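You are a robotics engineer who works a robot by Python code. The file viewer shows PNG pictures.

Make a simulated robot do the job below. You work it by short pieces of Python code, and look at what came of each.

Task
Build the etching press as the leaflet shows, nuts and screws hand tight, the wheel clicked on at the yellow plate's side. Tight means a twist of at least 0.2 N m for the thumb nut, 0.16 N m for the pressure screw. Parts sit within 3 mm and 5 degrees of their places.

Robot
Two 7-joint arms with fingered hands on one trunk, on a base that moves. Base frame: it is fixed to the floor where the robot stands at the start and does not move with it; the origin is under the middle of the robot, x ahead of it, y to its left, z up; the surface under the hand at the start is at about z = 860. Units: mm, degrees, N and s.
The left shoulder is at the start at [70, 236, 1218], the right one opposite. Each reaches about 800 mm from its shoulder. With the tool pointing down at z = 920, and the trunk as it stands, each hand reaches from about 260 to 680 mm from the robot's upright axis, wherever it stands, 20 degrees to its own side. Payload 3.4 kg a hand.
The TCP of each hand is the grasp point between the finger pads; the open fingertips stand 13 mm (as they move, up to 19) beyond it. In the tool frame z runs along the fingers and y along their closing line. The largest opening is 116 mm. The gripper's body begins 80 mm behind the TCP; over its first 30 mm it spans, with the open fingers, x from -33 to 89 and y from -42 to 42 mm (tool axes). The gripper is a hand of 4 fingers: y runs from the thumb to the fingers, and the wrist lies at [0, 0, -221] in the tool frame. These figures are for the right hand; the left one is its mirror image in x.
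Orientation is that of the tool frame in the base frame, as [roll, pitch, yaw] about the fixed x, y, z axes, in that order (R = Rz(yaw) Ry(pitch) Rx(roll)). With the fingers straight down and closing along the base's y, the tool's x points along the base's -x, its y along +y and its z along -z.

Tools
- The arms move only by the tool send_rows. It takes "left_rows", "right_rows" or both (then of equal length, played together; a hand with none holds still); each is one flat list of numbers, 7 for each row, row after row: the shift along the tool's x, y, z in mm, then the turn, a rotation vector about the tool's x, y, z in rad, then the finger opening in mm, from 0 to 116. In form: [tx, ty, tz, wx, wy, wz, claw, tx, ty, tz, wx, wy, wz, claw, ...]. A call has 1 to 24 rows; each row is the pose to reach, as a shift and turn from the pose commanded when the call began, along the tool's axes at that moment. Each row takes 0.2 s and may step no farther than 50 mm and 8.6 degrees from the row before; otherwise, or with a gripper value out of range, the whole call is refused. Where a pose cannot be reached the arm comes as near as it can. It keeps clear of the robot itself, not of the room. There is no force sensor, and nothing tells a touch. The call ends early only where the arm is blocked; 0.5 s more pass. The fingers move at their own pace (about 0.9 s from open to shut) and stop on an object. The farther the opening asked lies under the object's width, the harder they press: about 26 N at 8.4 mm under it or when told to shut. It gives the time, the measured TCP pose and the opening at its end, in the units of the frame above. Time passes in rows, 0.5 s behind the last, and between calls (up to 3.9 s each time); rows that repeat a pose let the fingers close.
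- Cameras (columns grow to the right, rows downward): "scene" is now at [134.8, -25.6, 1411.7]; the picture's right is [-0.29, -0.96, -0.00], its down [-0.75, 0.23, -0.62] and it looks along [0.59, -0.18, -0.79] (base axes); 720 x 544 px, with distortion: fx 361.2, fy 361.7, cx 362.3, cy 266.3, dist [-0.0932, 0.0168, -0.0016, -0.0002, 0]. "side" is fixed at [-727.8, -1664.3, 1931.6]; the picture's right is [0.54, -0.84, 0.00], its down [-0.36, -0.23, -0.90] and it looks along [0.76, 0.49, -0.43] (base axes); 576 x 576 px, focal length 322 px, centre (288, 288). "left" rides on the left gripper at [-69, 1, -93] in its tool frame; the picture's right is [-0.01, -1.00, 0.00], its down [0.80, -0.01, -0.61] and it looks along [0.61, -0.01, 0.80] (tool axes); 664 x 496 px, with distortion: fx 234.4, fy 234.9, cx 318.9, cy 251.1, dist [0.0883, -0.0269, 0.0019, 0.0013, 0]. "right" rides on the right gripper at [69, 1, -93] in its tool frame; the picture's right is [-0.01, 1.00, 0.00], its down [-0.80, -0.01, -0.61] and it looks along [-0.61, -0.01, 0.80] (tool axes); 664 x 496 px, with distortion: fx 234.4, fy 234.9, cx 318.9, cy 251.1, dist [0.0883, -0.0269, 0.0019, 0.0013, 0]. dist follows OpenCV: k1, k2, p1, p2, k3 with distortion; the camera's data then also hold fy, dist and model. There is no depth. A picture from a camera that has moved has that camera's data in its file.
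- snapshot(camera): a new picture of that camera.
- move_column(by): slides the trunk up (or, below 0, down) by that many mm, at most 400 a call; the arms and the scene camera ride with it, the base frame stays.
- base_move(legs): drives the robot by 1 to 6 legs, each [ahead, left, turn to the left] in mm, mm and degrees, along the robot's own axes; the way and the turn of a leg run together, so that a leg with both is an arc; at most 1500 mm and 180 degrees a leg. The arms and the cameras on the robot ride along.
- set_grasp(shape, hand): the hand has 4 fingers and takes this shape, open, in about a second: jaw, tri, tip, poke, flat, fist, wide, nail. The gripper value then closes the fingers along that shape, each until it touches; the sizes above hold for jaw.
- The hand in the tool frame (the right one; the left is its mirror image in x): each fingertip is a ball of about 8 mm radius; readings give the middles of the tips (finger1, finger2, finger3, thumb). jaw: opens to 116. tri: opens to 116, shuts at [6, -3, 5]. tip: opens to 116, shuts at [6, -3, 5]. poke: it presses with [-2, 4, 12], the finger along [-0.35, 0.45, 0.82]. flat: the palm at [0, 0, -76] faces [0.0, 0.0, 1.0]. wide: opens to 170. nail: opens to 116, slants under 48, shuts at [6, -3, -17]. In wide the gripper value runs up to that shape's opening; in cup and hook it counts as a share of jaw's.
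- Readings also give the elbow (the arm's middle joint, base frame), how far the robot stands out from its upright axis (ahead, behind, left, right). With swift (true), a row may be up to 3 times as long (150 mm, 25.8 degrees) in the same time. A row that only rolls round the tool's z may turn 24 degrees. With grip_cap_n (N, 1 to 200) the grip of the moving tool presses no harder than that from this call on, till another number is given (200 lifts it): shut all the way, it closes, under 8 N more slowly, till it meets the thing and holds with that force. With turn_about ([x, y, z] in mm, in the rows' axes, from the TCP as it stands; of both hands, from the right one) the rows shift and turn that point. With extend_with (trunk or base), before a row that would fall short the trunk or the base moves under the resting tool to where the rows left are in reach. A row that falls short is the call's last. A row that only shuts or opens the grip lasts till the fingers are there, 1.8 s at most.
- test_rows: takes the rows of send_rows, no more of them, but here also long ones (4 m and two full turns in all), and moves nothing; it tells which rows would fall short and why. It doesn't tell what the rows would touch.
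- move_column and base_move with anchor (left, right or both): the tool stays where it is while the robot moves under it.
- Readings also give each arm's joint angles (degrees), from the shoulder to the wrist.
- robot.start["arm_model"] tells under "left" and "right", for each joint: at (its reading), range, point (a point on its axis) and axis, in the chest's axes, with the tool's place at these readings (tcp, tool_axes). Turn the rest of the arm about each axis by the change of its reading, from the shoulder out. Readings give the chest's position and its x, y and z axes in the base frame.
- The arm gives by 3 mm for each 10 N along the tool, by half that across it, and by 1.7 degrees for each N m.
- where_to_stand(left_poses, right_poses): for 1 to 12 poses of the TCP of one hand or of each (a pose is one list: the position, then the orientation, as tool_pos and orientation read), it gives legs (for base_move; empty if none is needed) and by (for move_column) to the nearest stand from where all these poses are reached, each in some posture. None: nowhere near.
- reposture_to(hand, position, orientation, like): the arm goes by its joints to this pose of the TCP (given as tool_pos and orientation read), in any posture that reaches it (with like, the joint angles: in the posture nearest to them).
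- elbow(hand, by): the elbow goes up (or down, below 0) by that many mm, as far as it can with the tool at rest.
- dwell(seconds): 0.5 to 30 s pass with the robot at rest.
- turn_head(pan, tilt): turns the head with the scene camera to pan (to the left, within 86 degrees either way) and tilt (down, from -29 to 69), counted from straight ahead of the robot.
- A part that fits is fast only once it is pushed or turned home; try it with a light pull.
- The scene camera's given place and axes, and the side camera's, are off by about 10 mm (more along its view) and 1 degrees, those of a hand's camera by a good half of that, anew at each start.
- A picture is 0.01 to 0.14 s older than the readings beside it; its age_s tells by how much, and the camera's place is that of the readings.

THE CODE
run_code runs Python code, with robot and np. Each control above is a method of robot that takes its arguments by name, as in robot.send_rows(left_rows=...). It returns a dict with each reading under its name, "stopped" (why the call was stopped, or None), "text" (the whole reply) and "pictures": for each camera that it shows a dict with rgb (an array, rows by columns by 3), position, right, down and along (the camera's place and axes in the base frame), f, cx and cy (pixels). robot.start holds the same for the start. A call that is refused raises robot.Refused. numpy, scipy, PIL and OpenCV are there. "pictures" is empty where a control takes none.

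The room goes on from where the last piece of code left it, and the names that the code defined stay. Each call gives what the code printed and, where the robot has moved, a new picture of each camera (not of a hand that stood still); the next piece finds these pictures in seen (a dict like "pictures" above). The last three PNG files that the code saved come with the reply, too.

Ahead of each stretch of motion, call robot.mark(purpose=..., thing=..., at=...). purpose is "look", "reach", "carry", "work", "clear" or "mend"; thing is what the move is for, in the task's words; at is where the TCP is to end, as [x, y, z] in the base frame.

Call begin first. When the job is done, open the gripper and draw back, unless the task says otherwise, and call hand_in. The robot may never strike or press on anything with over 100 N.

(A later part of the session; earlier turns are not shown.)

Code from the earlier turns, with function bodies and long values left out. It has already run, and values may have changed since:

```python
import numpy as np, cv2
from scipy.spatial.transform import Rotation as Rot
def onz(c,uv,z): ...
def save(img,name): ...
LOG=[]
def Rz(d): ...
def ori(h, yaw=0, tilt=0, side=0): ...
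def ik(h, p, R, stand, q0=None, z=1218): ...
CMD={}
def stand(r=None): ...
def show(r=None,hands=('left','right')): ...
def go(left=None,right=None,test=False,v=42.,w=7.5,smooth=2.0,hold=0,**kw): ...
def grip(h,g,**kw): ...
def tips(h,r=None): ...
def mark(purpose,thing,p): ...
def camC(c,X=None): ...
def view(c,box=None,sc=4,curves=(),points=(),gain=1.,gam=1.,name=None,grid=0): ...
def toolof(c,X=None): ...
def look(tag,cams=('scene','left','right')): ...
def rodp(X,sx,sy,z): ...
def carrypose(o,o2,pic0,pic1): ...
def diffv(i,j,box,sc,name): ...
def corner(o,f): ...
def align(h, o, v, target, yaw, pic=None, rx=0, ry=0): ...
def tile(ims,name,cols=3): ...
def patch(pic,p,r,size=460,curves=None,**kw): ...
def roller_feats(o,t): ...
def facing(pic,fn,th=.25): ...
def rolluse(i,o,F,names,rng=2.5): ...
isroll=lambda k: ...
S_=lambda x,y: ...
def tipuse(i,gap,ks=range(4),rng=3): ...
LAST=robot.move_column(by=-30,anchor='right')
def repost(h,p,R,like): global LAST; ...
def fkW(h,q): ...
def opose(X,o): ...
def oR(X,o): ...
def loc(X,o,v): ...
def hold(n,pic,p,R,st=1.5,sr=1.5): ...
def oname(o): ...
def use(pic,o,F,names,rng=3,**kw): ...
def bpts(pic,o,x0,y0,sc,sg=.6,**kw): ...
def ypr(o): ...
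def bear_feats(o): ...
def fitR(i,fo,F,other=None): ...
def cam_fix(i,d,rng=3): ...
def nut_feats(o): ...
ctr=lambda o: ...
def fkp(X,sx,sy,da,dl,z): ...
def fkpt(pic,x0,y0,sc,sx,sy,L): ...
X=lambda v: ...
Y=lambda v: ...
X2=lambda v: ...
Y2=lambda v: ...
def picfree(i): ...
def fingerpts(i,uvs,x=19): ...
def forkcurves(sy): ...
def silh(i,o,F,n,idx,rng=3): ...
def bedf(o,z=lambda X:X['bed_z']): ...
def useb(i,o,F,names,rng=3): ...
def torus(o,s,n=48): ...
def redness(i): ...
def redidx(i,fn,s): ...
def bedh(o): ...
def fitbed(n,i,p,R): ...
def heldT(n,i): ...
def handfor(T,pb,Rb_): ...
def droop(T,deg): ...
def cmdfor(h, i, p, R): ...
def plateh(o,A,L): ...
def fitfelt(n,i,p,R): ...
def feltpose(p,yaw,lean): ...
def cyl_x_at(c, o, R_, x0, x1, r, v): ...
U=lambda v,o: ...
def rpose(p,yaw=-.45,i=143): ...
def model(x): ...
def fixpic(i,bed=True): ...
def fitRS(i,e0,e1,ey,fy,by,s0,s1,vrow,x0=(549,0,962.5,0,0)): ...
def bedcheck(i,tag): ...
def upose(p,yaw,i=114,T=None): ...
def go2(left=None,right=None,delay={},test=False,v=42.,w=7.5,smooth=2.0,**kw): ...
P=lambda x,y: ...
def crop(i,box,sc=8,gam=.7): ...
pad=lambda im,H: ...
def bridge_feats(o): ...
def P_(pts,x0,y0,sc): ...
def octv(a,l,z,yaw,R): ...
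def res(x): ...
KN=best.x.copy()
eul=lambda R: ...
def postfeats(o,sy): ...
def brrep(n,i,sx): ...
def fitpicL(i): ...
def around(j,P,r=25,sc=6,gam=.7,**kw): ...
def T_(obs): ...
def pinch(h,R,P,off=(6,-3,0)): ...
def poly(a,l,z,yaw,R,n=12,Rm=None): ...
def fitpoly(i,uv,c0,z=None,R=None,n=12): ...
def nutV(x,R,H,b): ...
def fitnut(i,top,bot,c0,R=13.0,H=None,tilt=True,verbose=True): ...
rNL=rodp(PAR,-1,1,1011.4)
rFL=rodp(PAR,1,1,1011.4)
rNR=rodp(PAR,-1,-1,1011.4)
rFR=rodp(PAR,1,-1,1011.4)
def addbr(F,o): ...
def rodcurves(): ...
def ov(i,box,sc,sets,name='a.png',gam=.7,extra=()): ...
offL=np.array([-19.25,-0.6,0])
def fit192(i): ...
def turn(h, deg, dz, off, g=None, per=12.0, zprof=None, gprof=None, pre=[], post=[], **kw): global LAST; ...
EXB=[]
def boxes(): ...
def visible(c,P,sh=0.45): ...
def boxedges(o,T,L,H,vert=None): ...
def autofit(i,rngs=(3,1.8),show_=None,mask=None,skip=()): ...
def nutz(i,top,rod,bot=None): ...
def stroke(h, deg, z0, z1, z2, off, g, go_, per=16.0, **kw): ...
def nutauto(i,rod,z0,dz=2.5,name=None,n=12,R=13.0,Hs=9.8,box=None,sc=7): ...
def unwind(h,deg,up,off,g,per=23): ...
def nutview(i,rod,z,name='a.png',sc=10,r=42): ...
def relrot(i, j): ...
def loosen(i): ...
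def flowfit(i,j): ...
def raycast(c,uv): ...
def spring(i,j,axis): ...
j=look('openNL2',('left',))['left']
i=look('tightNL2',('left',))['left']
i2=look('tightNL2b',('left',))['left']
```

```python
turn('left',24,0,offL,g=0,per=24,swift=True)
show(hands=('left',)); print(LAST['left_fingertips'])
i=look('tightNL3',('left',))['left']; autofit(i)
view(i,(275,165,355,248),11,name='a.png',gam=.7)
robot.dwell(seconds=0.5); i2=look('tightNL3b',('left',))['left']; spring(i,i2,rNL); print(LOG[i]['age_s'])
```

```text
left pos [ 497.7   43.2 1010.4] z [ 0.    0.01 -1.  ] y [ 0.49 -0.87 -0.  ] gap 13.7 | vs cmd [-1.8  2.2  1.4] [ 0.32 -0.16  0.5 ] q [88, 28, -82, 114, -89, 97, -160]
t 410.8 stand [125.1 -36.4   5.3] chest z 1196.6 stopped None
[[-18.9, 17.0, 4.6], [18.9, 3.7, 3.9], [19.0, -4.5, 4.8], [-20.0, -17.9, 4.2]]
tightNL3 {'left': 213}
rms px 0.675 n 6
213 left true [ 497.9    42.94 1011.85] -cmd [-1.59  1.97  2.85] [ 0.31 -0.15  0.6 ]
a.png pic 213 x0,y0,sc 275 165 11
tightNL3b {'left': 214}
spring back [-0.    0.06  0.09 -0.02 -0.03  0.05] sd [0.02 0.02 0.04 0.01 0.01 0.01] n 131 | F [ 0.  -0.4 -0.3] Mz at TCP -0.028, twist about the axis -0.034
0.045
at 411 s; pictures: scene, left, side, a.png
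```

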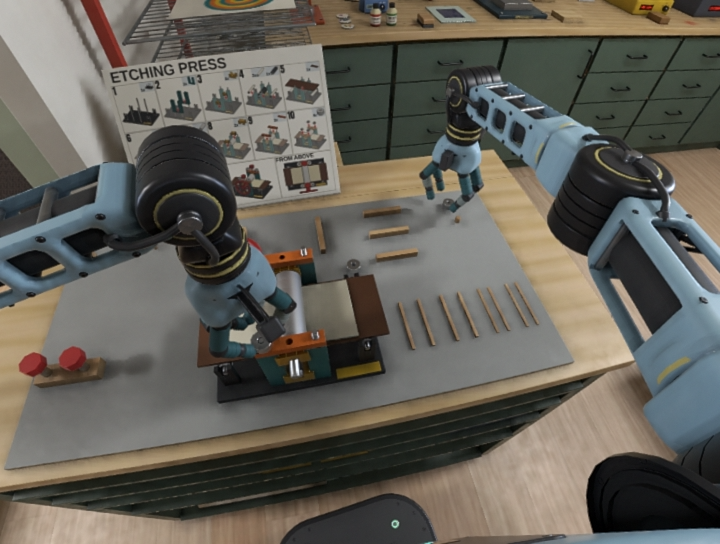

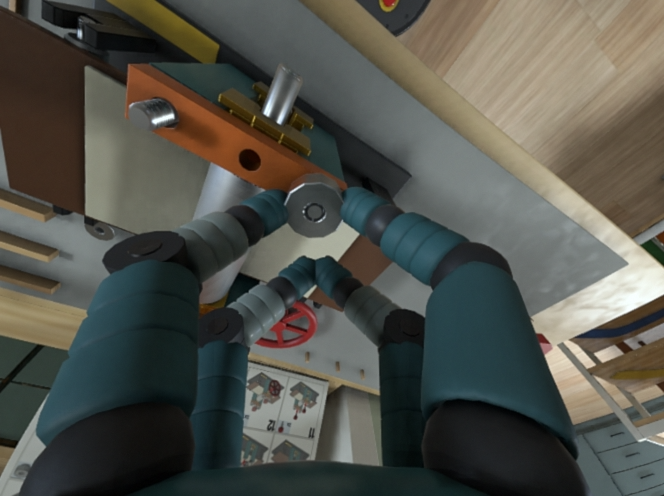

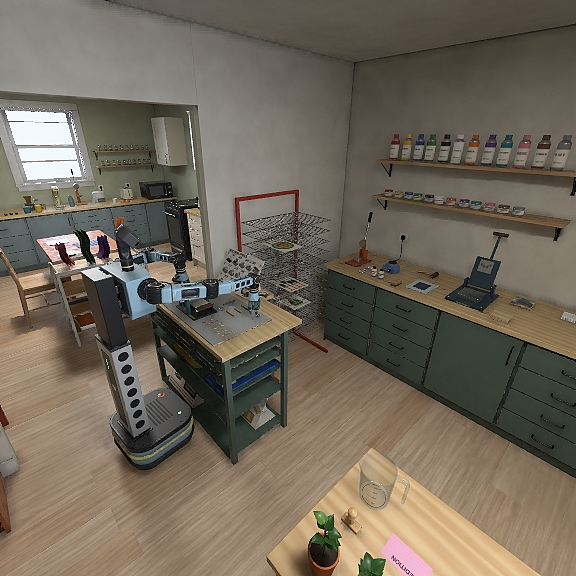

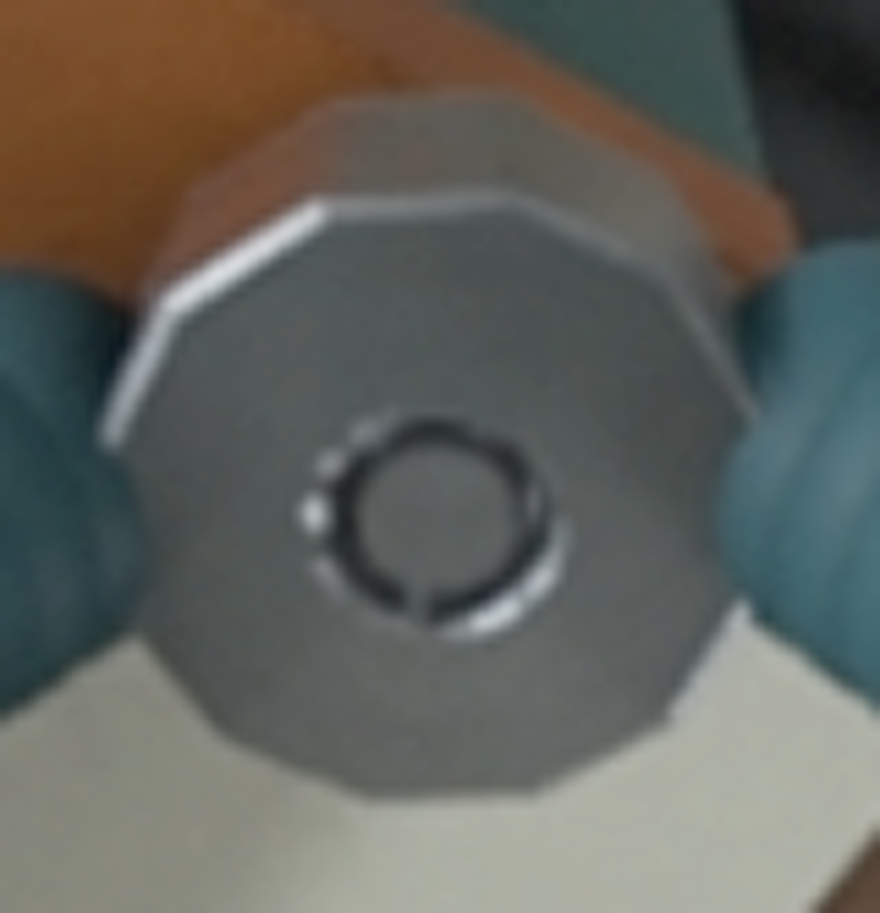

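```python
mark('clear','thumb nut',CMD['left'][0]+[0,0,30])
grip('left',35); show(hands=('left',))
j=look('openNL3',('left',))['left']; autofit(j)
spring(214,j,rNL)
save(np.hstack([view(k,(225,150,405,300),4,gam=.7) for k in (214,j)]),'a.png')
```

```text
left pos [ 499.1   43.9 1009.3] z [ 0.    0.01 -1.  ] y [ 0.49 -0.87 -0.01] gap 38.5 | vs cmd [-0.4  2.9  0.3] [ 0.41 -0.12  0.1 ] q [88, 28, -82, 114, -89, 97, -161]
t 412.5 stand [125.1 -36.4   5.3] chest z 1198.2 stopped None
openNL3 {'left': 215}
rms px 0.617 n 6
215 left true [ 498.79   41.97 1010.07] -cmd [-0.71  1.    1.07] [ 0.32 -0.03  0.07]
spring back [ 0.34 -0.54 -0.21  0.01  0.07 -0.47] sd [0.02 0.02 0.04 0.01 0.01 0.01] n 124 | F [-2.3  3.6  0.7] Mz at TCP 0.274, twist about the axis 0.356
at 412 s; pictures: scene, left, side, a.png
```

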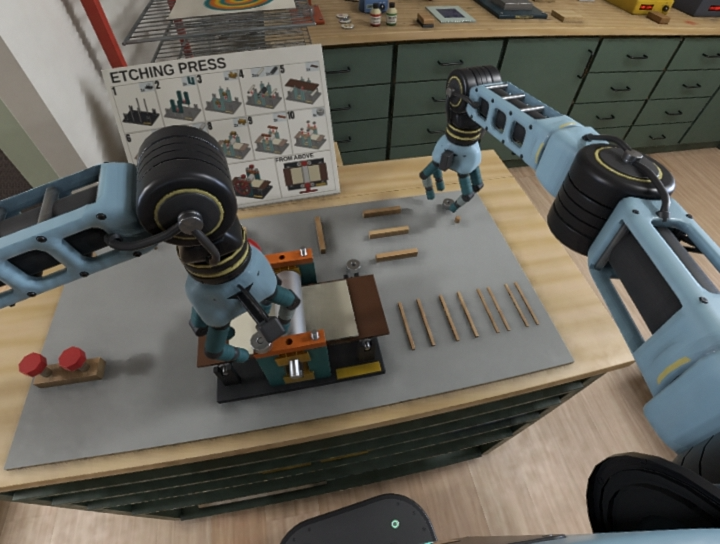

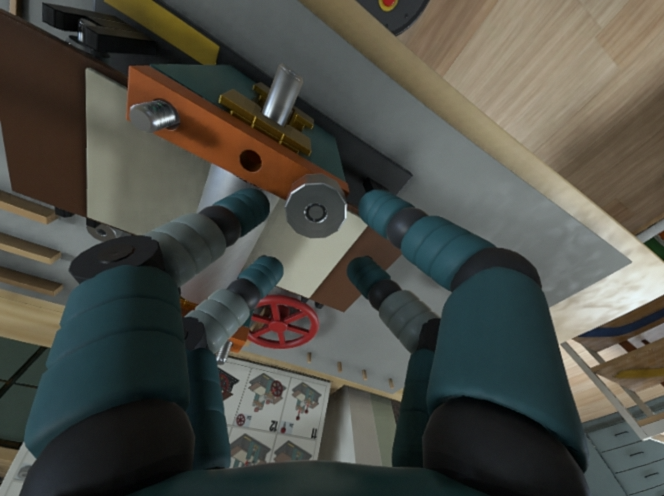

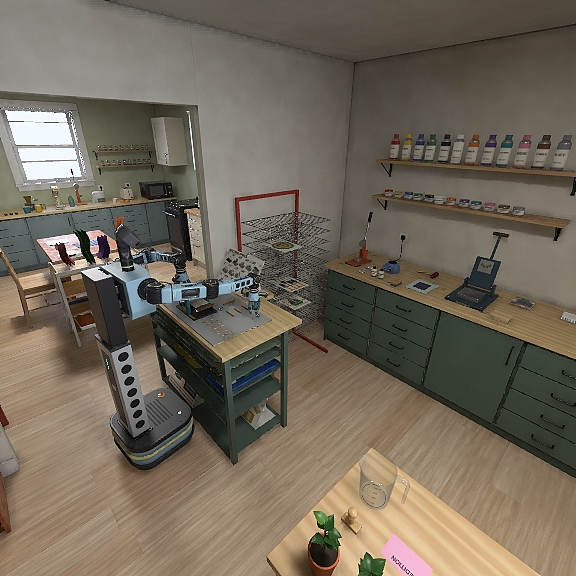

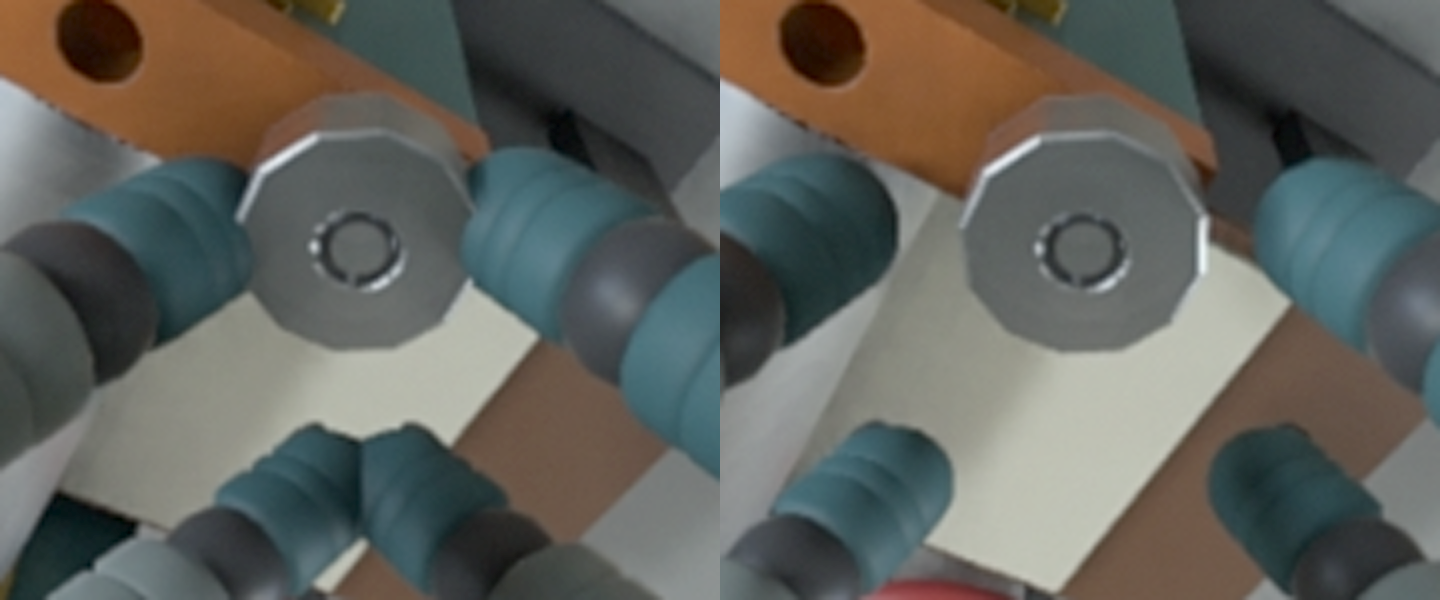

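```python
i=look('overN4',('right',))['right']; show(hands=('right',))
view(i,(295,158,355,220),14,name='a.png',gam=.7);
```

```text
overN4 {'right': 216}
right pos [ 785.  -330.1  913.8] z [ 0.  0. -1.] y [-0.79 -0.61 -0.  ] gap 38.6 | vs cmd [-0.5  0.3 -1.2] [ 0.  -0.  -0.1] q [83, 28, -86, 30, -94, 85, -31]
t 412.5 stand [125.1 -36.4   5.3] chest z 1198.2 stopped None
a.png pic 216 x0,y0,sc 295 158 14
at 412 s; pictures: a.png
```

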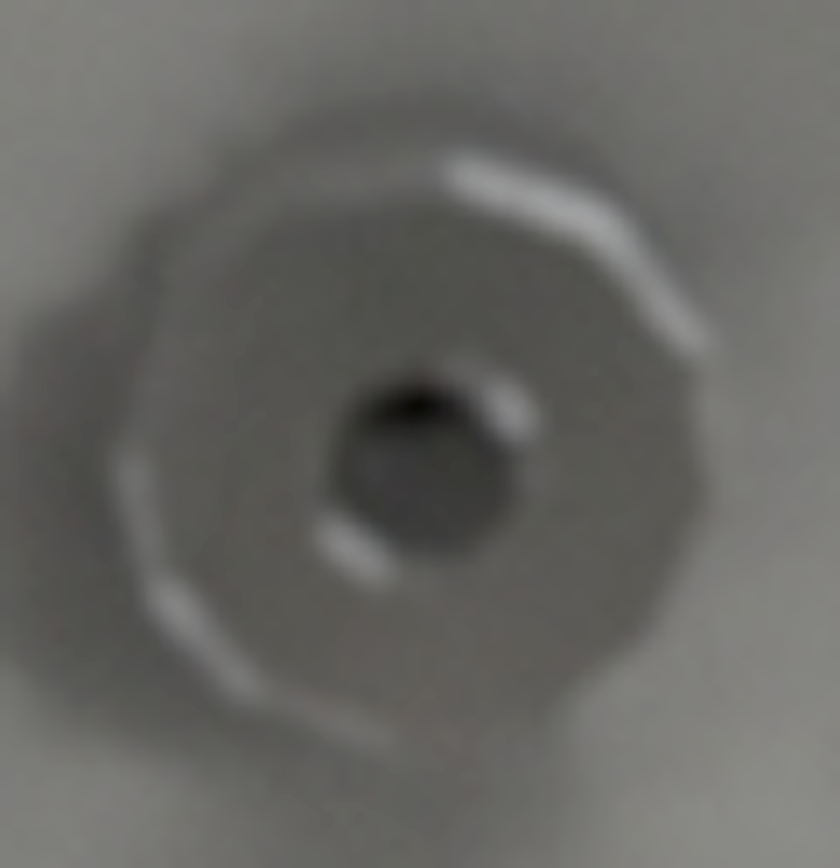

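```python
uv=P_([(448,172),(606,218),(706,352),(716,500),(648,640),(400,748),(255,700),(160,595),(126,462),(178,290),(295,185)],295,158,14)
u=fitpoly(216,uv,[797,-345,884],z=884.); u2=fitpoly(216,uv,[797,-345,884],R=13.)
print('bore',onz(camC(LOG[216]),P_([(425,470)],295,158,14)[0],884)[0], toolof(LOG[216])[0])
peg=np.array([751.4,-350.0])
for yaw in np.arange(u[3]+15+90,u[3]+15+151,30):
    R=ori('right',yaw); pt=np.r_[u[:2],883]-R@[19,0,0]
    d=[np.linalg.norm((pt+R@[-19,y,0])[:2]-peg) for y in np.r_[np.linspace(-30,30,13)]]
    q,e=ik('right',pt,R,stand(),np.array(LAST['right_joint angles']))
    print(round(yaw,1),'peg clearance',round(min(d)-8-3.6,1),q.round(),round(e,1))
```

```text
poly [ 797.56 -345.28  884.      2.86   12.82] rms 0.48
poly [ 797.03 -344.66  882.11    2.86   13.  ] rms 0.48
bore [ 797.62 -345.49  884.  ] [ 784.84 -330.12  914.45]
107.9 peg clearance 20.7 [ 78.  17. -90.  11. -89.  78. -19.] 2.8
137.9 peg clearance -3.3 [ 77.  24. -86.  23. -94.  79. -43.] 0.0
167.9 peg clearance -5.4 [ 77.  28. -86.  28. -93.  79. -72.] 0.0
at 412 s; pictures: none, as the robot has not moved
```

```python
offR=np.array([19.,0,0])
R4=ori('right',127); pt=np.array([797.5,-345.3,882.8])-R4@offR
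pc,Rc=cmdfor('right',216,pt,R4); print(pt,pc, [round(np.linalg.norm((pt+R4@[-19,y,0])[:2]-peg)-11.6,1) for y in (-30,-25,0,25,30)])
wr=[(pc+[0,0,14],Rc,36,16),(pc,Rc,35,9)]
S1=np.array([KN[0],KN[1],KN[6]]); S2=np.array([KN[3],KN[4],KN[6]])
RS1=ori('left',292.5); pS=S1+[0,0,32]-RS1@[-19,0,0]
pl=CMD['left'][0]
wl=[(pl+[0,0,32],None,40,18),(np.array([515,130,1042.]),ori('left',120),44),(np.array([540,235,1025.]),ori('left',210),44),(pS+[0,0,25],RS1,44),(pS,RS1,44,20)]
mark('reach','thumb nut',pt)
r=go2(left=wl,right=wr,w=18,smooth=1.5,test=True)
if 'every row is in reach' in r['text']:
    go2(left=wl,right=wr,w=18,smooth=1.5,swift=True); show()
    I=look('atN4',('right','left'))
    view(I['right'],(240,130,420,310),4,name='a.png',gam=.8); print(tips('right'))
```

```text
[ 786.07 -330.13  882.8 ] [ 786.73 -330.44  883.35] [np.float64(59.4), np.float64(54.5), np.float64(30.4), np.float64(8.7), np.float64(5.4)]
left hand would fall short: row 14 (row 14: joint 7 at its end (1 is at the shoulder); short by 10.0 mm and 185.0 degrees; another posture of the arm reaches the last pose; with extend_with the robot looks for a place from which the rows are in reach)
left fingertips at the last pose, as now bent (base frame): [[587.0, 185.0, 956.0], [594.0, 148.0, 956.0], [644.0, 156.0, 956.0], [640.0, 193.0, 957.0]]
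right fingertips at the last pose, as now bent (base frame): [[665.0, -540.0, 880.0], [650.0, -505.0, 879.0], [700.0, -483.0, 880.0], [714.0, -518.0, 880.0]]
at 412 s; pictures: scene, side
```

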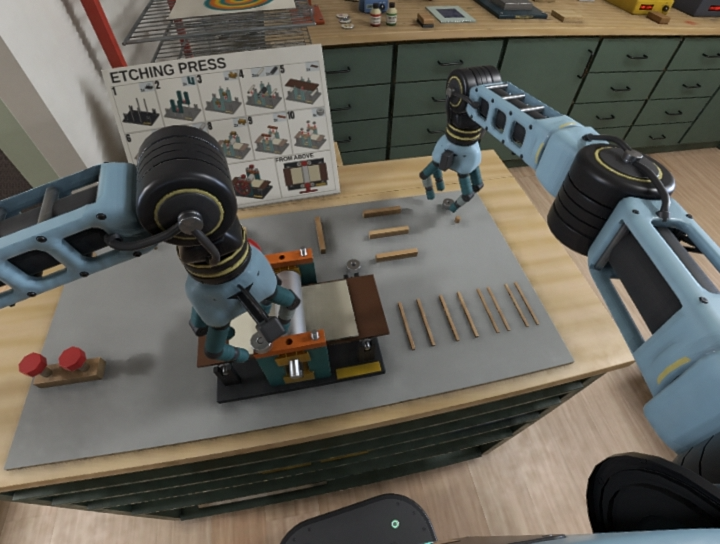

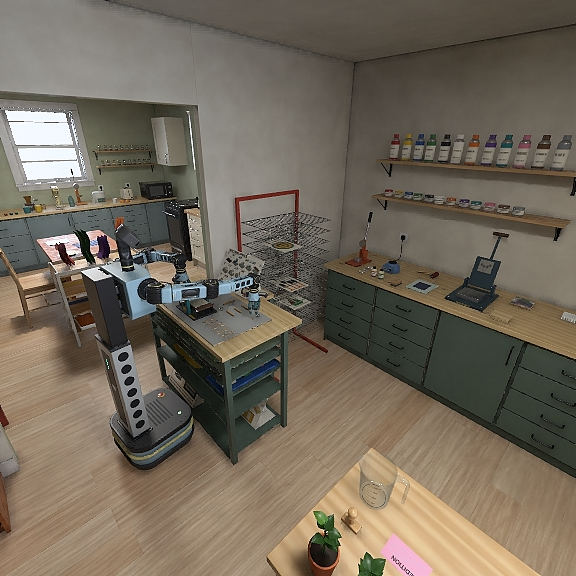

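```python
def rel(h,poses):
    p0,R0,_=CMD[h]; out=[]; prev=np.zeros(3)
    for p,R,g in poses:
        v=Rot.from_matrix(R0.T@R).as_rotvec(); a=np.linalg.norm(v)
        if a>1e-6:
            alt=v*(1-2*np.pi/a)
            if np.linalg.norm(alt-prev)<np.linalg.norm(v-prev): v=alt
        prev=v
        out+=list(R0.T@(p-p0))+list(v)+[float(np.clip(g,0,170))]
    return [float(x) for x in out]
r=go2(left=wl,right=wr,w=18,smooth=1.5,test=True)
if 'every row is in reach' in r['text']:
    go2(left=wl,right=wr,w=18,smooth=1.5,swift=True); show()
    I=look('atN4',('right','left'))
    view(I['right'],(240,130,420,310),4,name='a.png',gam=.8); print(tips('right'))
```

```text
every row is in reach
left fingertips at the last pose, as now bent (base frame): [[587.0, 185.0, 956.0], [594.0, 148.0, 956.0], [644.0, 156.0, 956.0], [640.0, 193.0, 957.0]]
right fingertips at the last pose, as now bent (base frame): [[665.0, -540.0, 880.0], [650.0, -505.0, 879.0], [700.0, -483.0, 880.0], [714.0, -518.0, 880.0]]
left pos [556.6 315.1 960.8] z [ 0. -0. -1.] y [-0.93 -0.38 -0.  ] gap 43.4 | vs cmd [-1.1  1.9  1.5] [-0.02 -0.22 -0.1 ] q [87, 66, -89, 105, -92, 89, 56]
right pos [ 786.7 -330.8  884. ] z [-0.  0. -1.] y [-0.8 -0.6  0. ] gap 33.9 | vs cmd [-0.  -0.4  0.6] [ 0.02  0.14 -0.11] q [82, 21, -92, 16, -87, 81, -36]
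t 417.9 stand [125.1 -36.4   5.3] chest z 1193.9 stopped None
atN4 {'right': 217, 'left': 218}
a.png pic 217 x0,y0,sc 240 130 4
[[ 778.3  -361.54  879.11]
 [ 754.33 -331.4   879.78]
 [ 796.76 -300.8   878.79]
 [ 818.14 -330.01  879.12]]
at 418 s; pictures: scene, right, left, side, a.png
```

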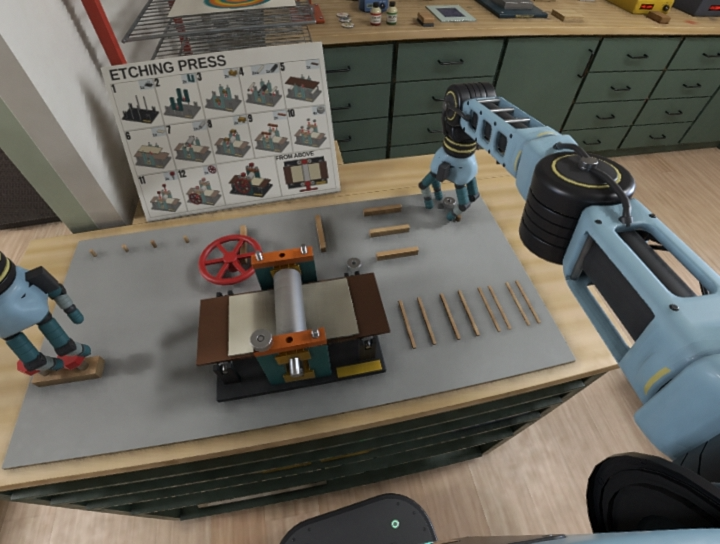

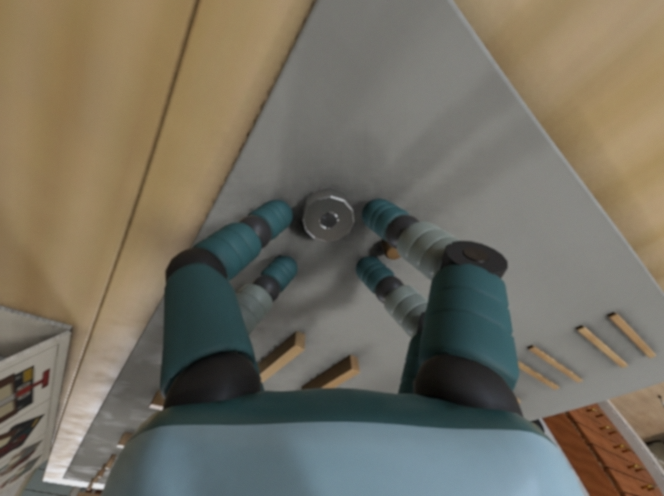

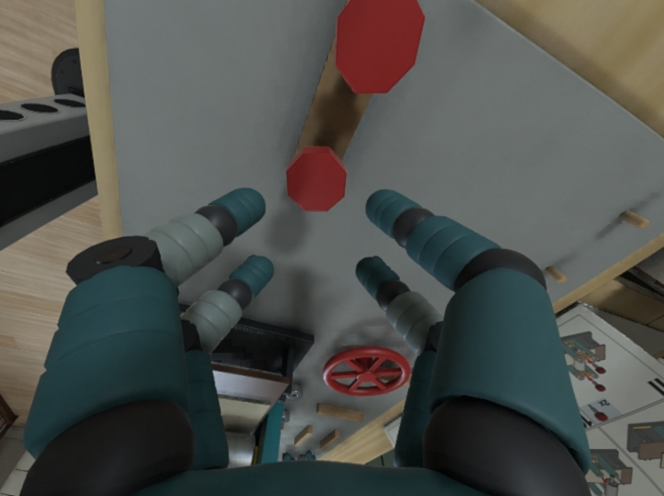

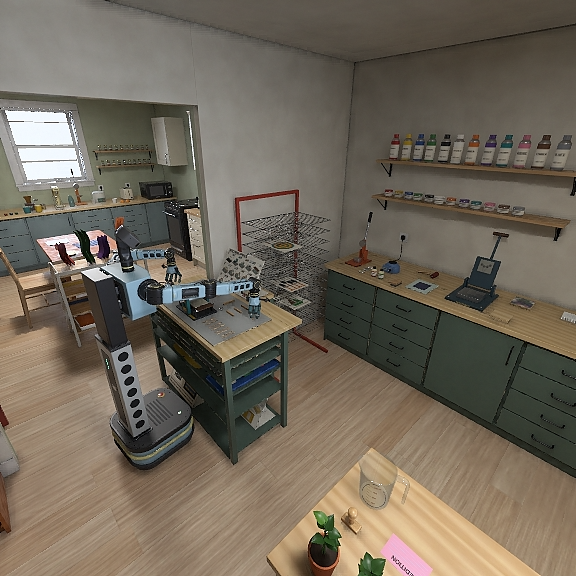

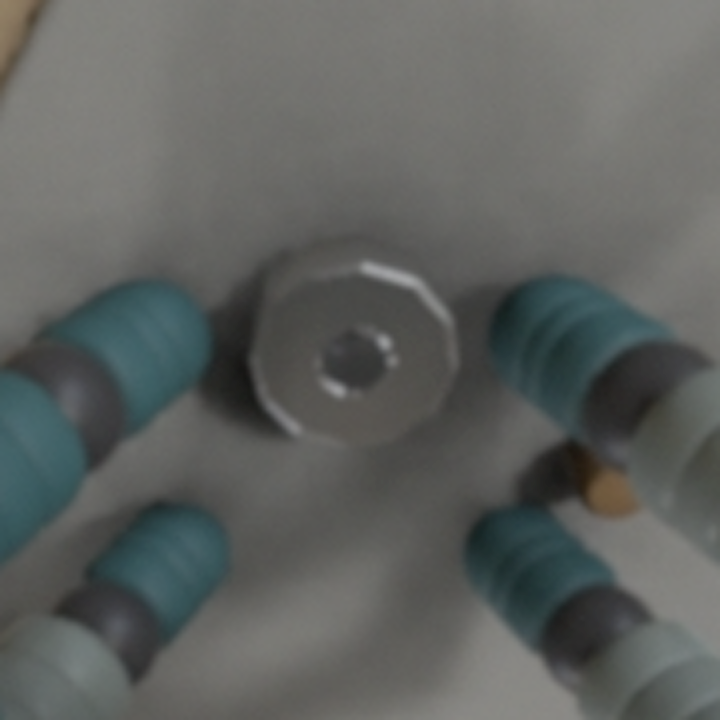

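```python
p,R=toolof(LOG[217]); P=onz(camC(LOG[217]),P_([(356,360)],240,130,4)[0],884)[0]; e=R.T@(P-p); print(e)
if abs(e[0]-19)<1.2:
    grip('right',14); show(hands=('right',)); print(LAST['right_fingertips'])
    mark('carry','thumb nut',rNR+[19,0,16])
    p=CMD['right'][0]
    go(right=[(p+[-4,1,28],None,14,14)],smooth=1.0); show(hands=('right',)); print(LAST['right_fingertips'])
    i=look('liftN4',('right',))['right']
    view(i,(290,175,370,258),11,name='a.png',gam=.7)
q0=np.array([95,16,-85,107,-84,94,-150.])
for yaw in (330,345,360):
    R=ori('right',yaw); print(yaw,[ik('right',r_+[0,0,10]-R@offR,R,stand(),q0)[0].round()[[3,6]] for r_ in (rNR,rFR,rFL)])
```

```text
[18.26  0.76 -0.22]
right pos [ 785.9 -331.3  884.8] z [-0.  0. -1.] y [-0.8 -0.6  0. ] gap 19.5 | vs cmd [-0.8 -0.9  1.4] [ 0.02  0.14 -0.01] q [82, 22, -92, 19, -87, 81, -35]
t 419.5 stand [125.1 -36.4   5.3] chest z 1193.9 stopped None
[[19.4, 18.5, 4.3], [-19.4, 3.7, -0.1], [-18.5, -6.3, 0.6], [17.9, -16.8, 3.2]]
right pos [ 781.5 -330.3  911.4] z [-0.  0. -1.] y [-0.8 -0.6  0. ] gap 17.6 | vs cmd [-1.2 -0.9  0. ] [ 0.02  0.14 -0.11] q [85, 29, -93, 32, -88, 83, -28]
t 421.6 stand [125.1 -36.4   5.3] chest z 1193.9 stopped None
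[[19.4, 18.5, 4.3], [-18.8, 5.0, 1.1], [-20.1, -7.1, 0.9], [18.6, -17.2, 4.1]]
liftN4 {'right': 219}
a.png pic 219 x0,y0,sc 290 175 11
330 [array([ 116., -147.]), array([  84., -171.]), array([  71., -171.])]
345 [array([ 115., -162.]), array([  93., -171.]), array([  82., -171.])]
360 [array([ 116., -171.]), array([ 102., -171.]), array([  91., -171.])]
at 422 s; pictures: scene, right, side, a.png
```

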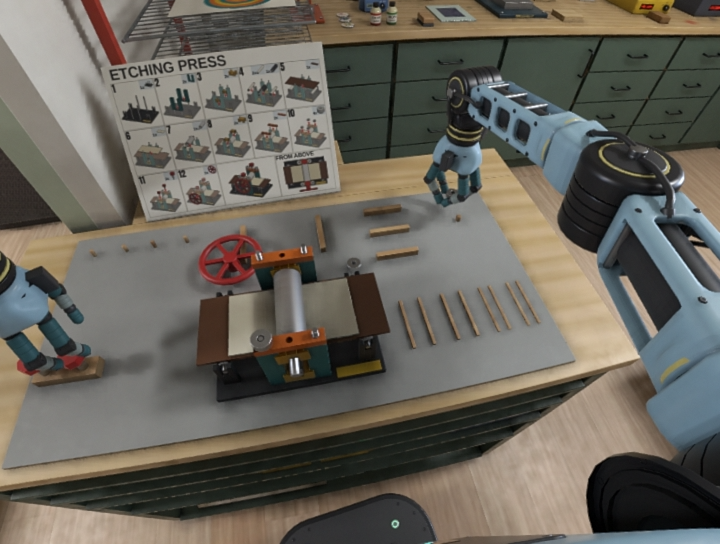

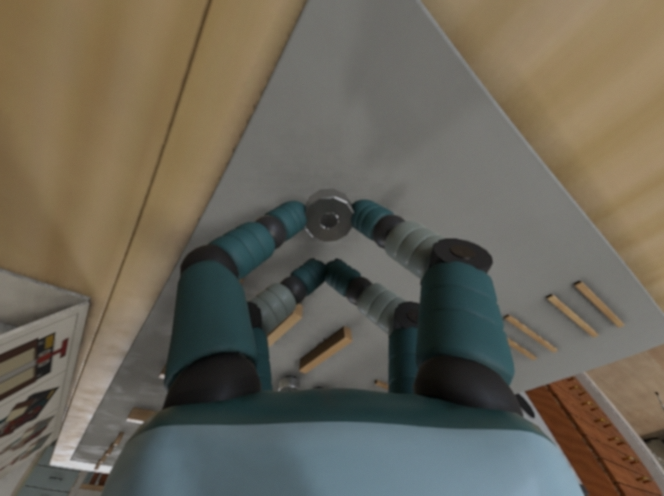

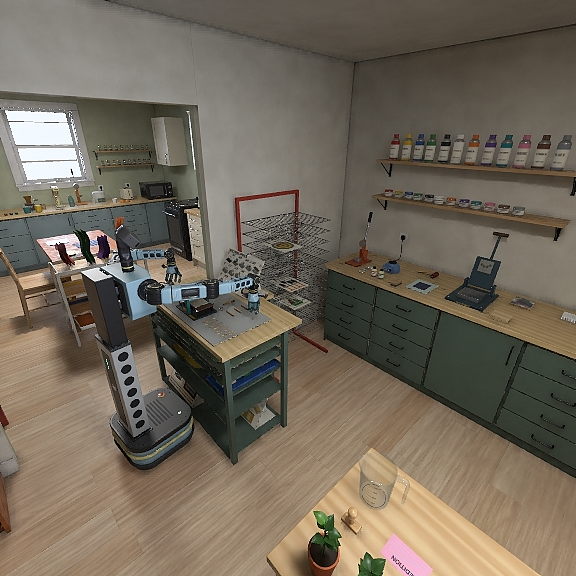

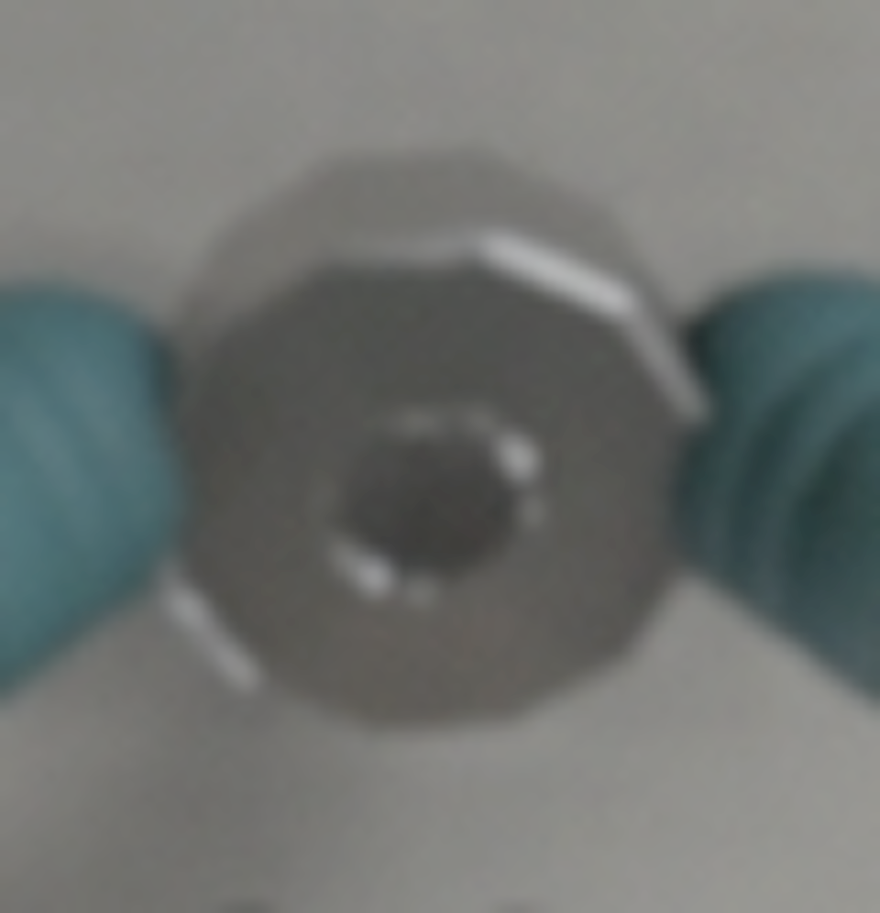

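```python
top=P_([(325,252),(485,243),(630,305),(706,415),(628,660),(515,718),(375,728),(252,685),(165,590),(212,330)],290,175,11)
bot=P_([(330,158),(478,146),(598,198),(220,228)],290,175,11)
p,R=toolof(LOG[219]); HN=fitnut(219,top,bot,p+R@[18.5,.7,0],H=9.8)
print('bore ray at z=0:',R.T@(onz(camC(LOG[219]),P_([(430,503)],290,175,11)[0],(p+R@HN['top'])[2])[0]-p))
```

```text
nut [ 791.45 -344.98  911.59   26.98   -0.73   -0.35   13.  ] rms 0.41 | tool: top [17.66  0.68  0.25] bot [17.82  0.69 10.05] axis [-0.02 -0.   -1.  ]
bore ray at z=0: [17.62  0.79  0.25]
at 422 s; pictures: none, as the robot has not moved
```

```python
offR=np.array([17.95,0.7,0])
RR=ori('right',342); pR=rNR+[0,0,17.5]-RR@offR
pc=pR+[0.6,0.6,-0.4]
wr=[(np.array([690,-245,1000.]),ori('right',200),14),(np.array([580,-125,1040.]),ori('right',285),14),(pc+[0,0,10],RR,14,35),(pc,RR,14,7)]
mark('carry','thumb nut',pR)
r=go(right=wr,w=17,smooth=1.5,test=True)
if 'every row is in reach' in r['text']:
    go(right=wr,w=17,smooth=1.5,swift=True); show(hands=('right',))
    i=look('hoverN4',('right',))['right']
    EXB.append((tuple(rNL-[0,0,7]),(12,12,7)))
    p,R=autofit(i,show_=((130,40,530,380),3,'a.png')); print('nut bottom - rod',(p+R@(offR+[0,0,14.2])-rNR).round(2))
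    save(np.hstack([view(j,(290,175,370,258),7,gam=.7) for j in (219,i)]),'b.png')
```

```text
every row is in reach
right fingertips at the last pose, as now bent (base frame): [[467.0, -132.0, 1025.0], [493.0, -163.0, 1028.0], [486.0, -173.0, 1028.0], [450.0, -162.0, 1025.0]]
right pos [ 499.1  -38.6 1028. ] z [ 0.  0. -1.] y [0.31 0.95 0.  ] gap 17.3 | vs cmd [ 0.7 -1.7 -0.5] [ 0.03 -0.22  0.  ] q [94, 28, -82, 114, -84, 97, -160]
t 426.1 stand [125.1 -36.4   5.3] chest z 1188.6 stopped None
hoverN4 {'right': 220}
rms px 0.547 n 6
a.png pic 220 x0,y0,sc 130 40 3
220 right true [ 498.63  -38.55 1028.48] -cmd [ 0.26 -1.61 -0.02] [ 0.06 -0.13 -0.1 ]
nut bottom - rod [ 0.91 -0.96  2.85]
at 426 s; pictures: scene, right, side, a.png, b.png
```

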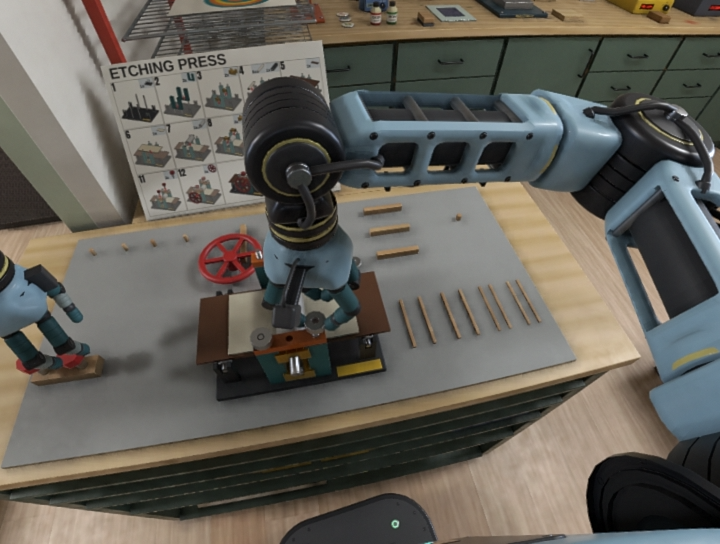

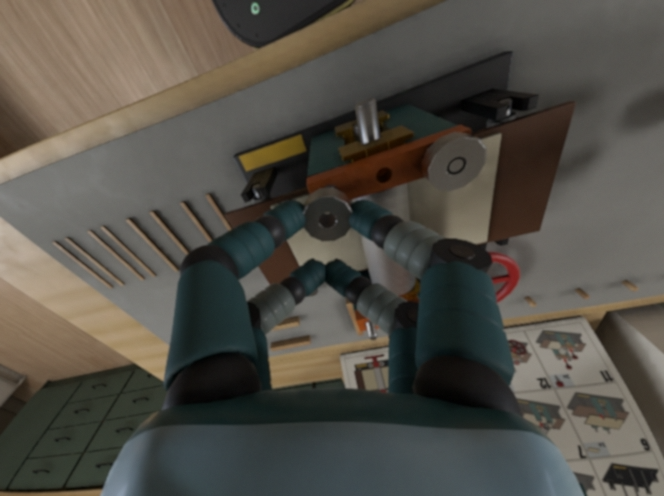

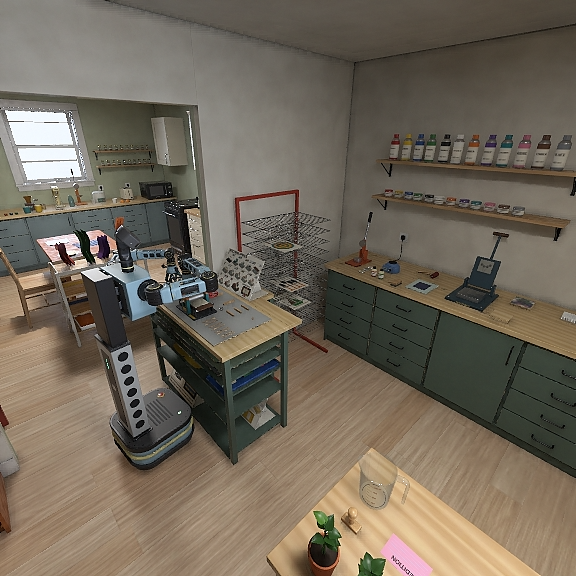

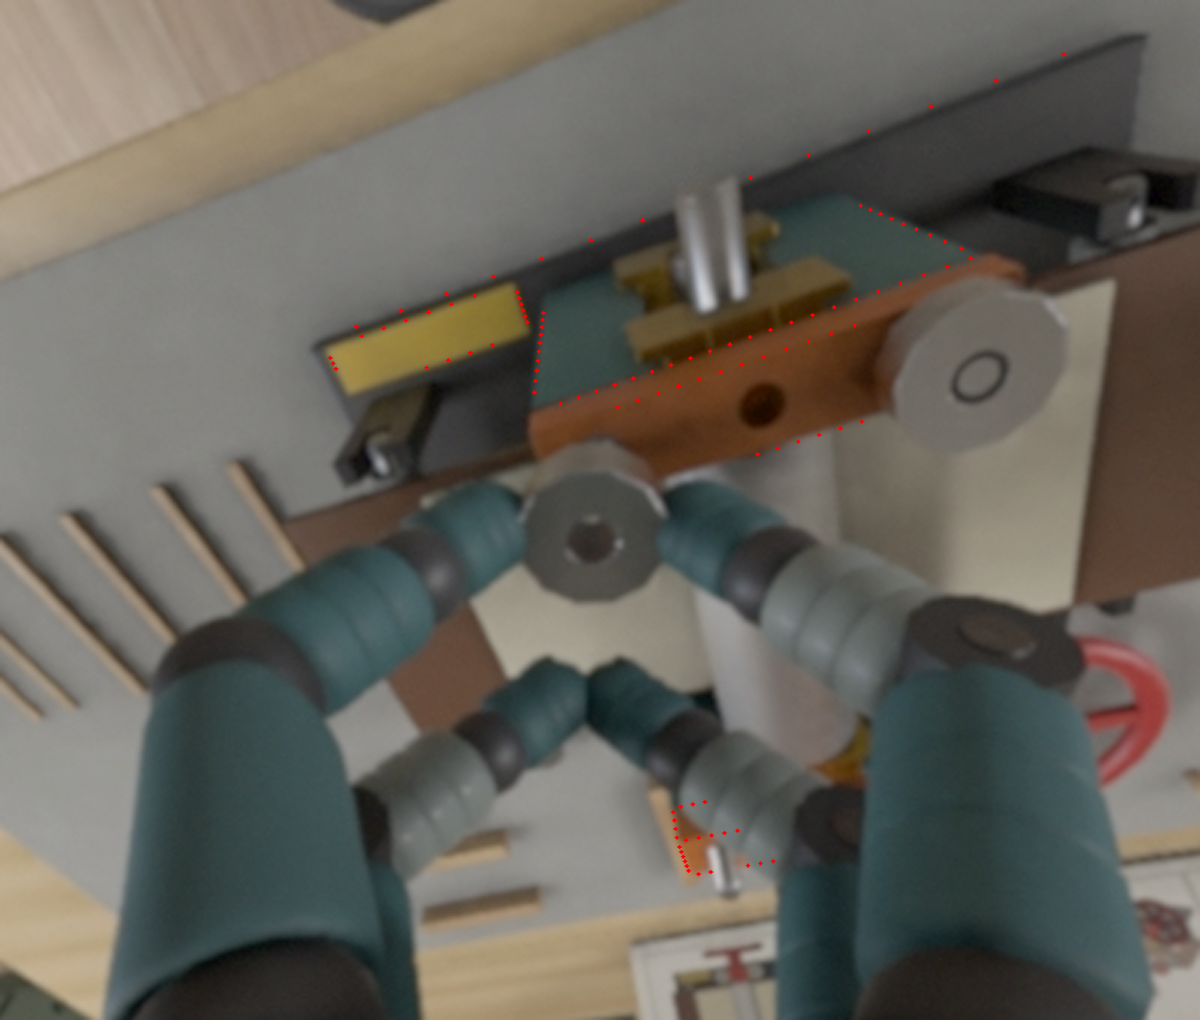

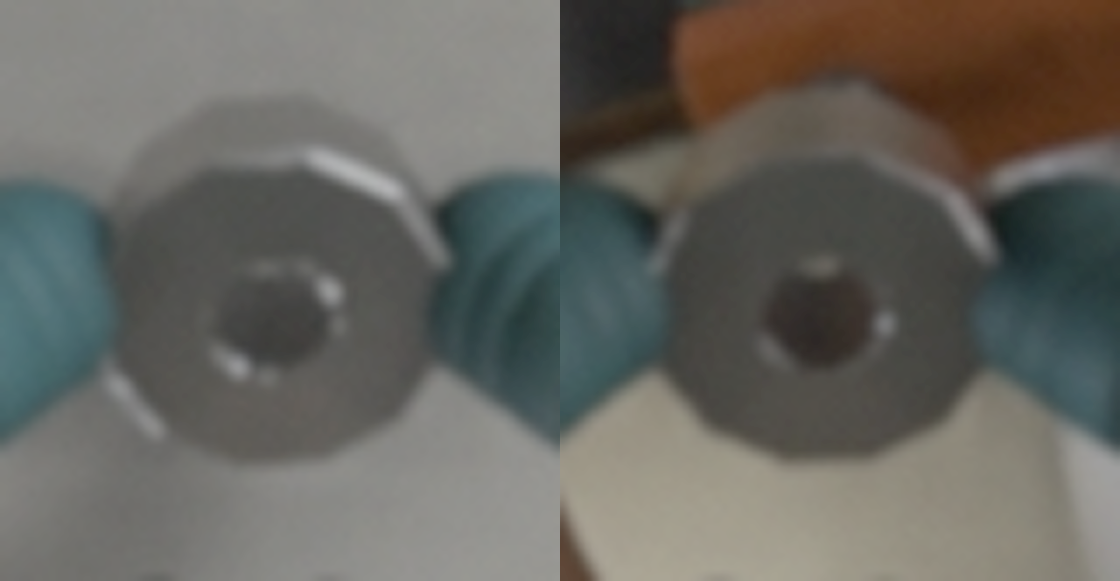

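```python
def intool(i,uv,z):
    p,R=toolof(LOG[i]); return R.T@(onz(camC(LOG[i]),uv,p[2]-z)[0]-p)
o=intool(220,P_([(260,317)],290,175,7)[0],0.0); print(o)
offR=np.array([o[0]+0.1,o[1],0]); p,R=toolof(LOG[220]); e=p+R@(offR+[0,0,14.2])-rNR; print(e)
pc=CMD['right'][0]-[e[0],e[1],0]; Rc=CMD['right'][1]
mark('carry','thumb nut',[pc[0],pc[1],1015])
go(right=[(pc+[0,0,-1.2],Rc,14,1.5),(pc+[0,0,-7.0],Rc,14,3)],smooth=0.5); show(hands=('right',))
i=look('setN4',('right',))['right']; p,R=autofit(i); print('nut bottom - rod',(p+R@(offR+[0,0,14.2])-rNR).round(2))
save(np.hstack([view(j,(290,175,370,258),7,gam=.7) for j in (220,i)]),'b.png')
```

```text
[18.01 -0.19 -0.03]
[ 0.47 -1.76  2.85]
right pos [ 496.5  -35.7 1022.5] z [ 0.  0. -1.] y [0.31 0.95 0.  ] gap 17.7 | vs cmd [-1.4 -0.6  1. ] [ 0.03 -0.22  0.  ] q [93, 27, -83, 114, -84, 96, -160]
t 427.3 stand [125.1 -36.4   5.3] chest z 1188.6 stopped None
setN4 {'right': 221}
rms px 0.576 n 6
221 right true [ 497.75  -36.67 1022.47] -cmd [-0.14 -1.5   0.97] [ 0.03 -0.18 -0.1 ]
nut bottom - rod [-0.39  0.1  -3.19]
at 427 s; pictures: scene, right, side, b.png
```

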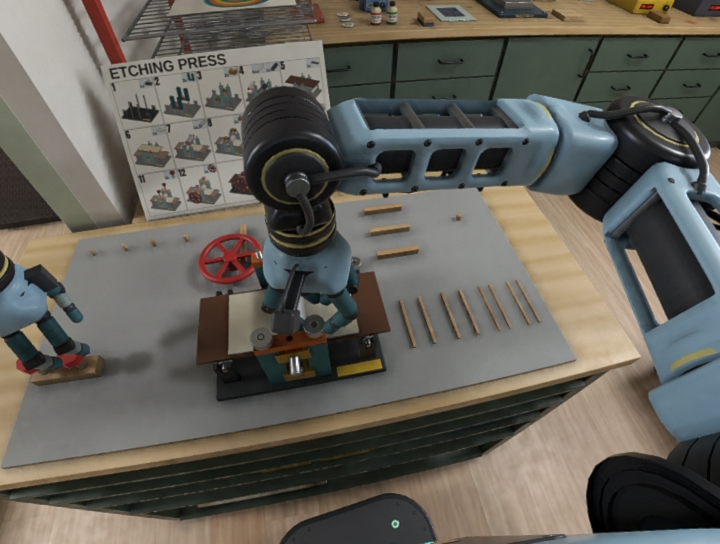

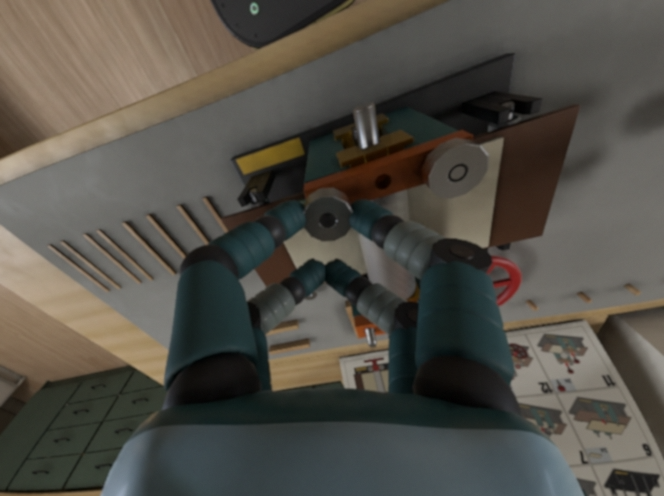

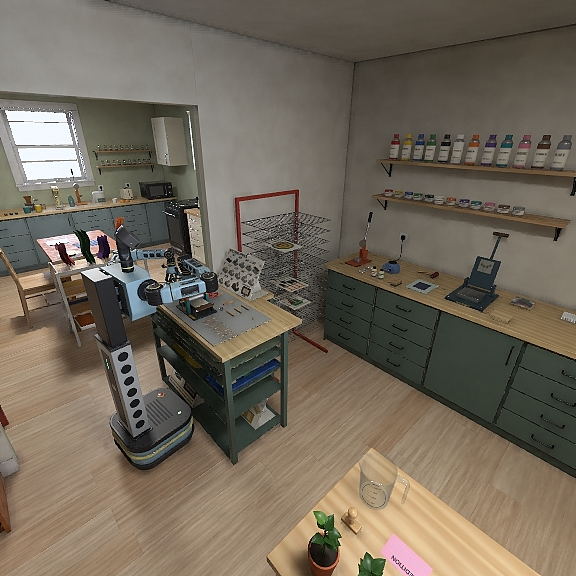

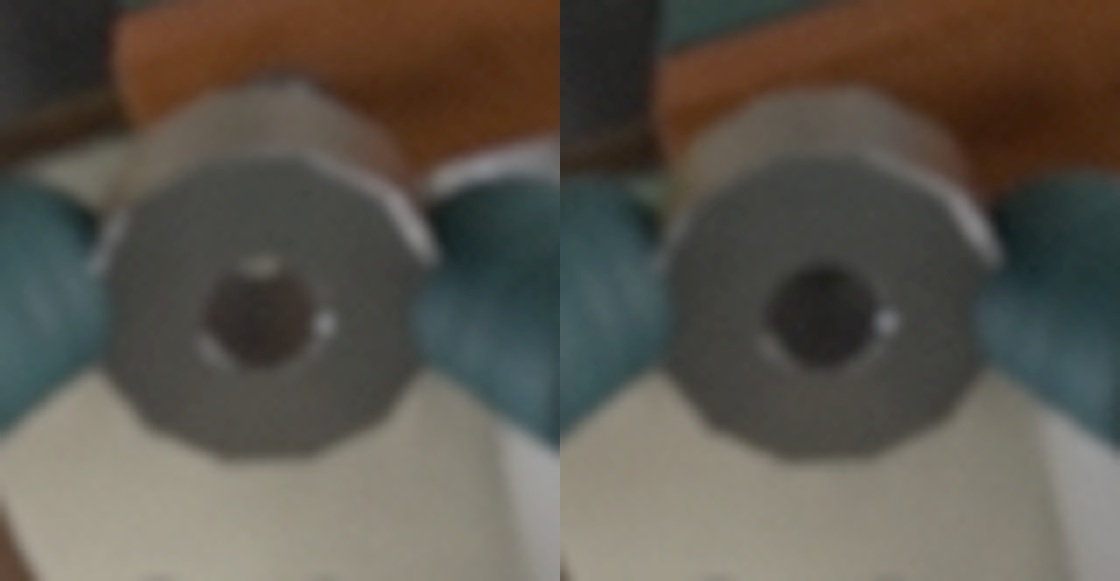

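```python
p=CMD['right'][0]+[0.2,0,-7.6]
go(right=[(p,Rc,14,4)],smooth=0.5); show(hands=('right',))
i=look('startN4',('right',))['right']; pt,R=autofit(i); print('nut top z',pt[2])
if pt[2]<1017.0:
    mark('work','thumb nut',rNR+[0,0,3]+Rz(27)@[18,0,0])
    turn('right',315,1.1,offR,per=15,swift=True); show(hands=('right',)); print(LAST['right_fingertips'])
    i=look('turnN4a',('right',))['right']; pt,R=autofit(i)
save(np.hstack([view(j,(290,175,370,258),7,gam=.7) for j in (i-1,i)]),'b.png')
```

```text
right pos [ 497.5  -37.3 1015.1] z [ 0.  0. -1.] y [0.31 0.95 0.  ] gap 17.7 | vs cmd [-0.6 -2.2  1.2] [ 0.03 -0.22  0.  ] q [92, 28, -84, 114, -85, 96, -160]
t 428.4 stand [125.1 -36.4   5.3] chest z 1188.6 stopped None
startN4 {'right': 222}
rms px 0.571 n 6
222 right true [ 498.1   -37.04 1014.88] -cmd [ 0.01 -1.87  0.98] [ 0.11 -0.15 -0.07]
nut top z 1014.8786033397829
right pos [ 497.   -22.8 1013.7] z [-0. -0. -1.] y [-0.45  0.89 -0.  ] gap 17.7 | vs cmd [ 0.1 -1.5  0.9] [-0.05  0.09 -0.3 ] q [104, 25, -95, 112, -78, 86, 155]
t 433.4 stand [125.1 -36.4   5.3] chest z 1191.9 stopped None
[[19.2, 16.6, 4.5], [-18.8, 5.0, 1.1], [-20.1, -7.1, 0.9], [19.7, -18.0, 3.7]]
turnN4a {'right': 223}
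rms px 0.525 n 6
223 right true [ 497.12  -22.83 1013.86] -cmd [ 0.26 -1.46  1.06] [-0.02  0.09 -0.34]
at 433 s; pictures: scene, right, side, b.png
```

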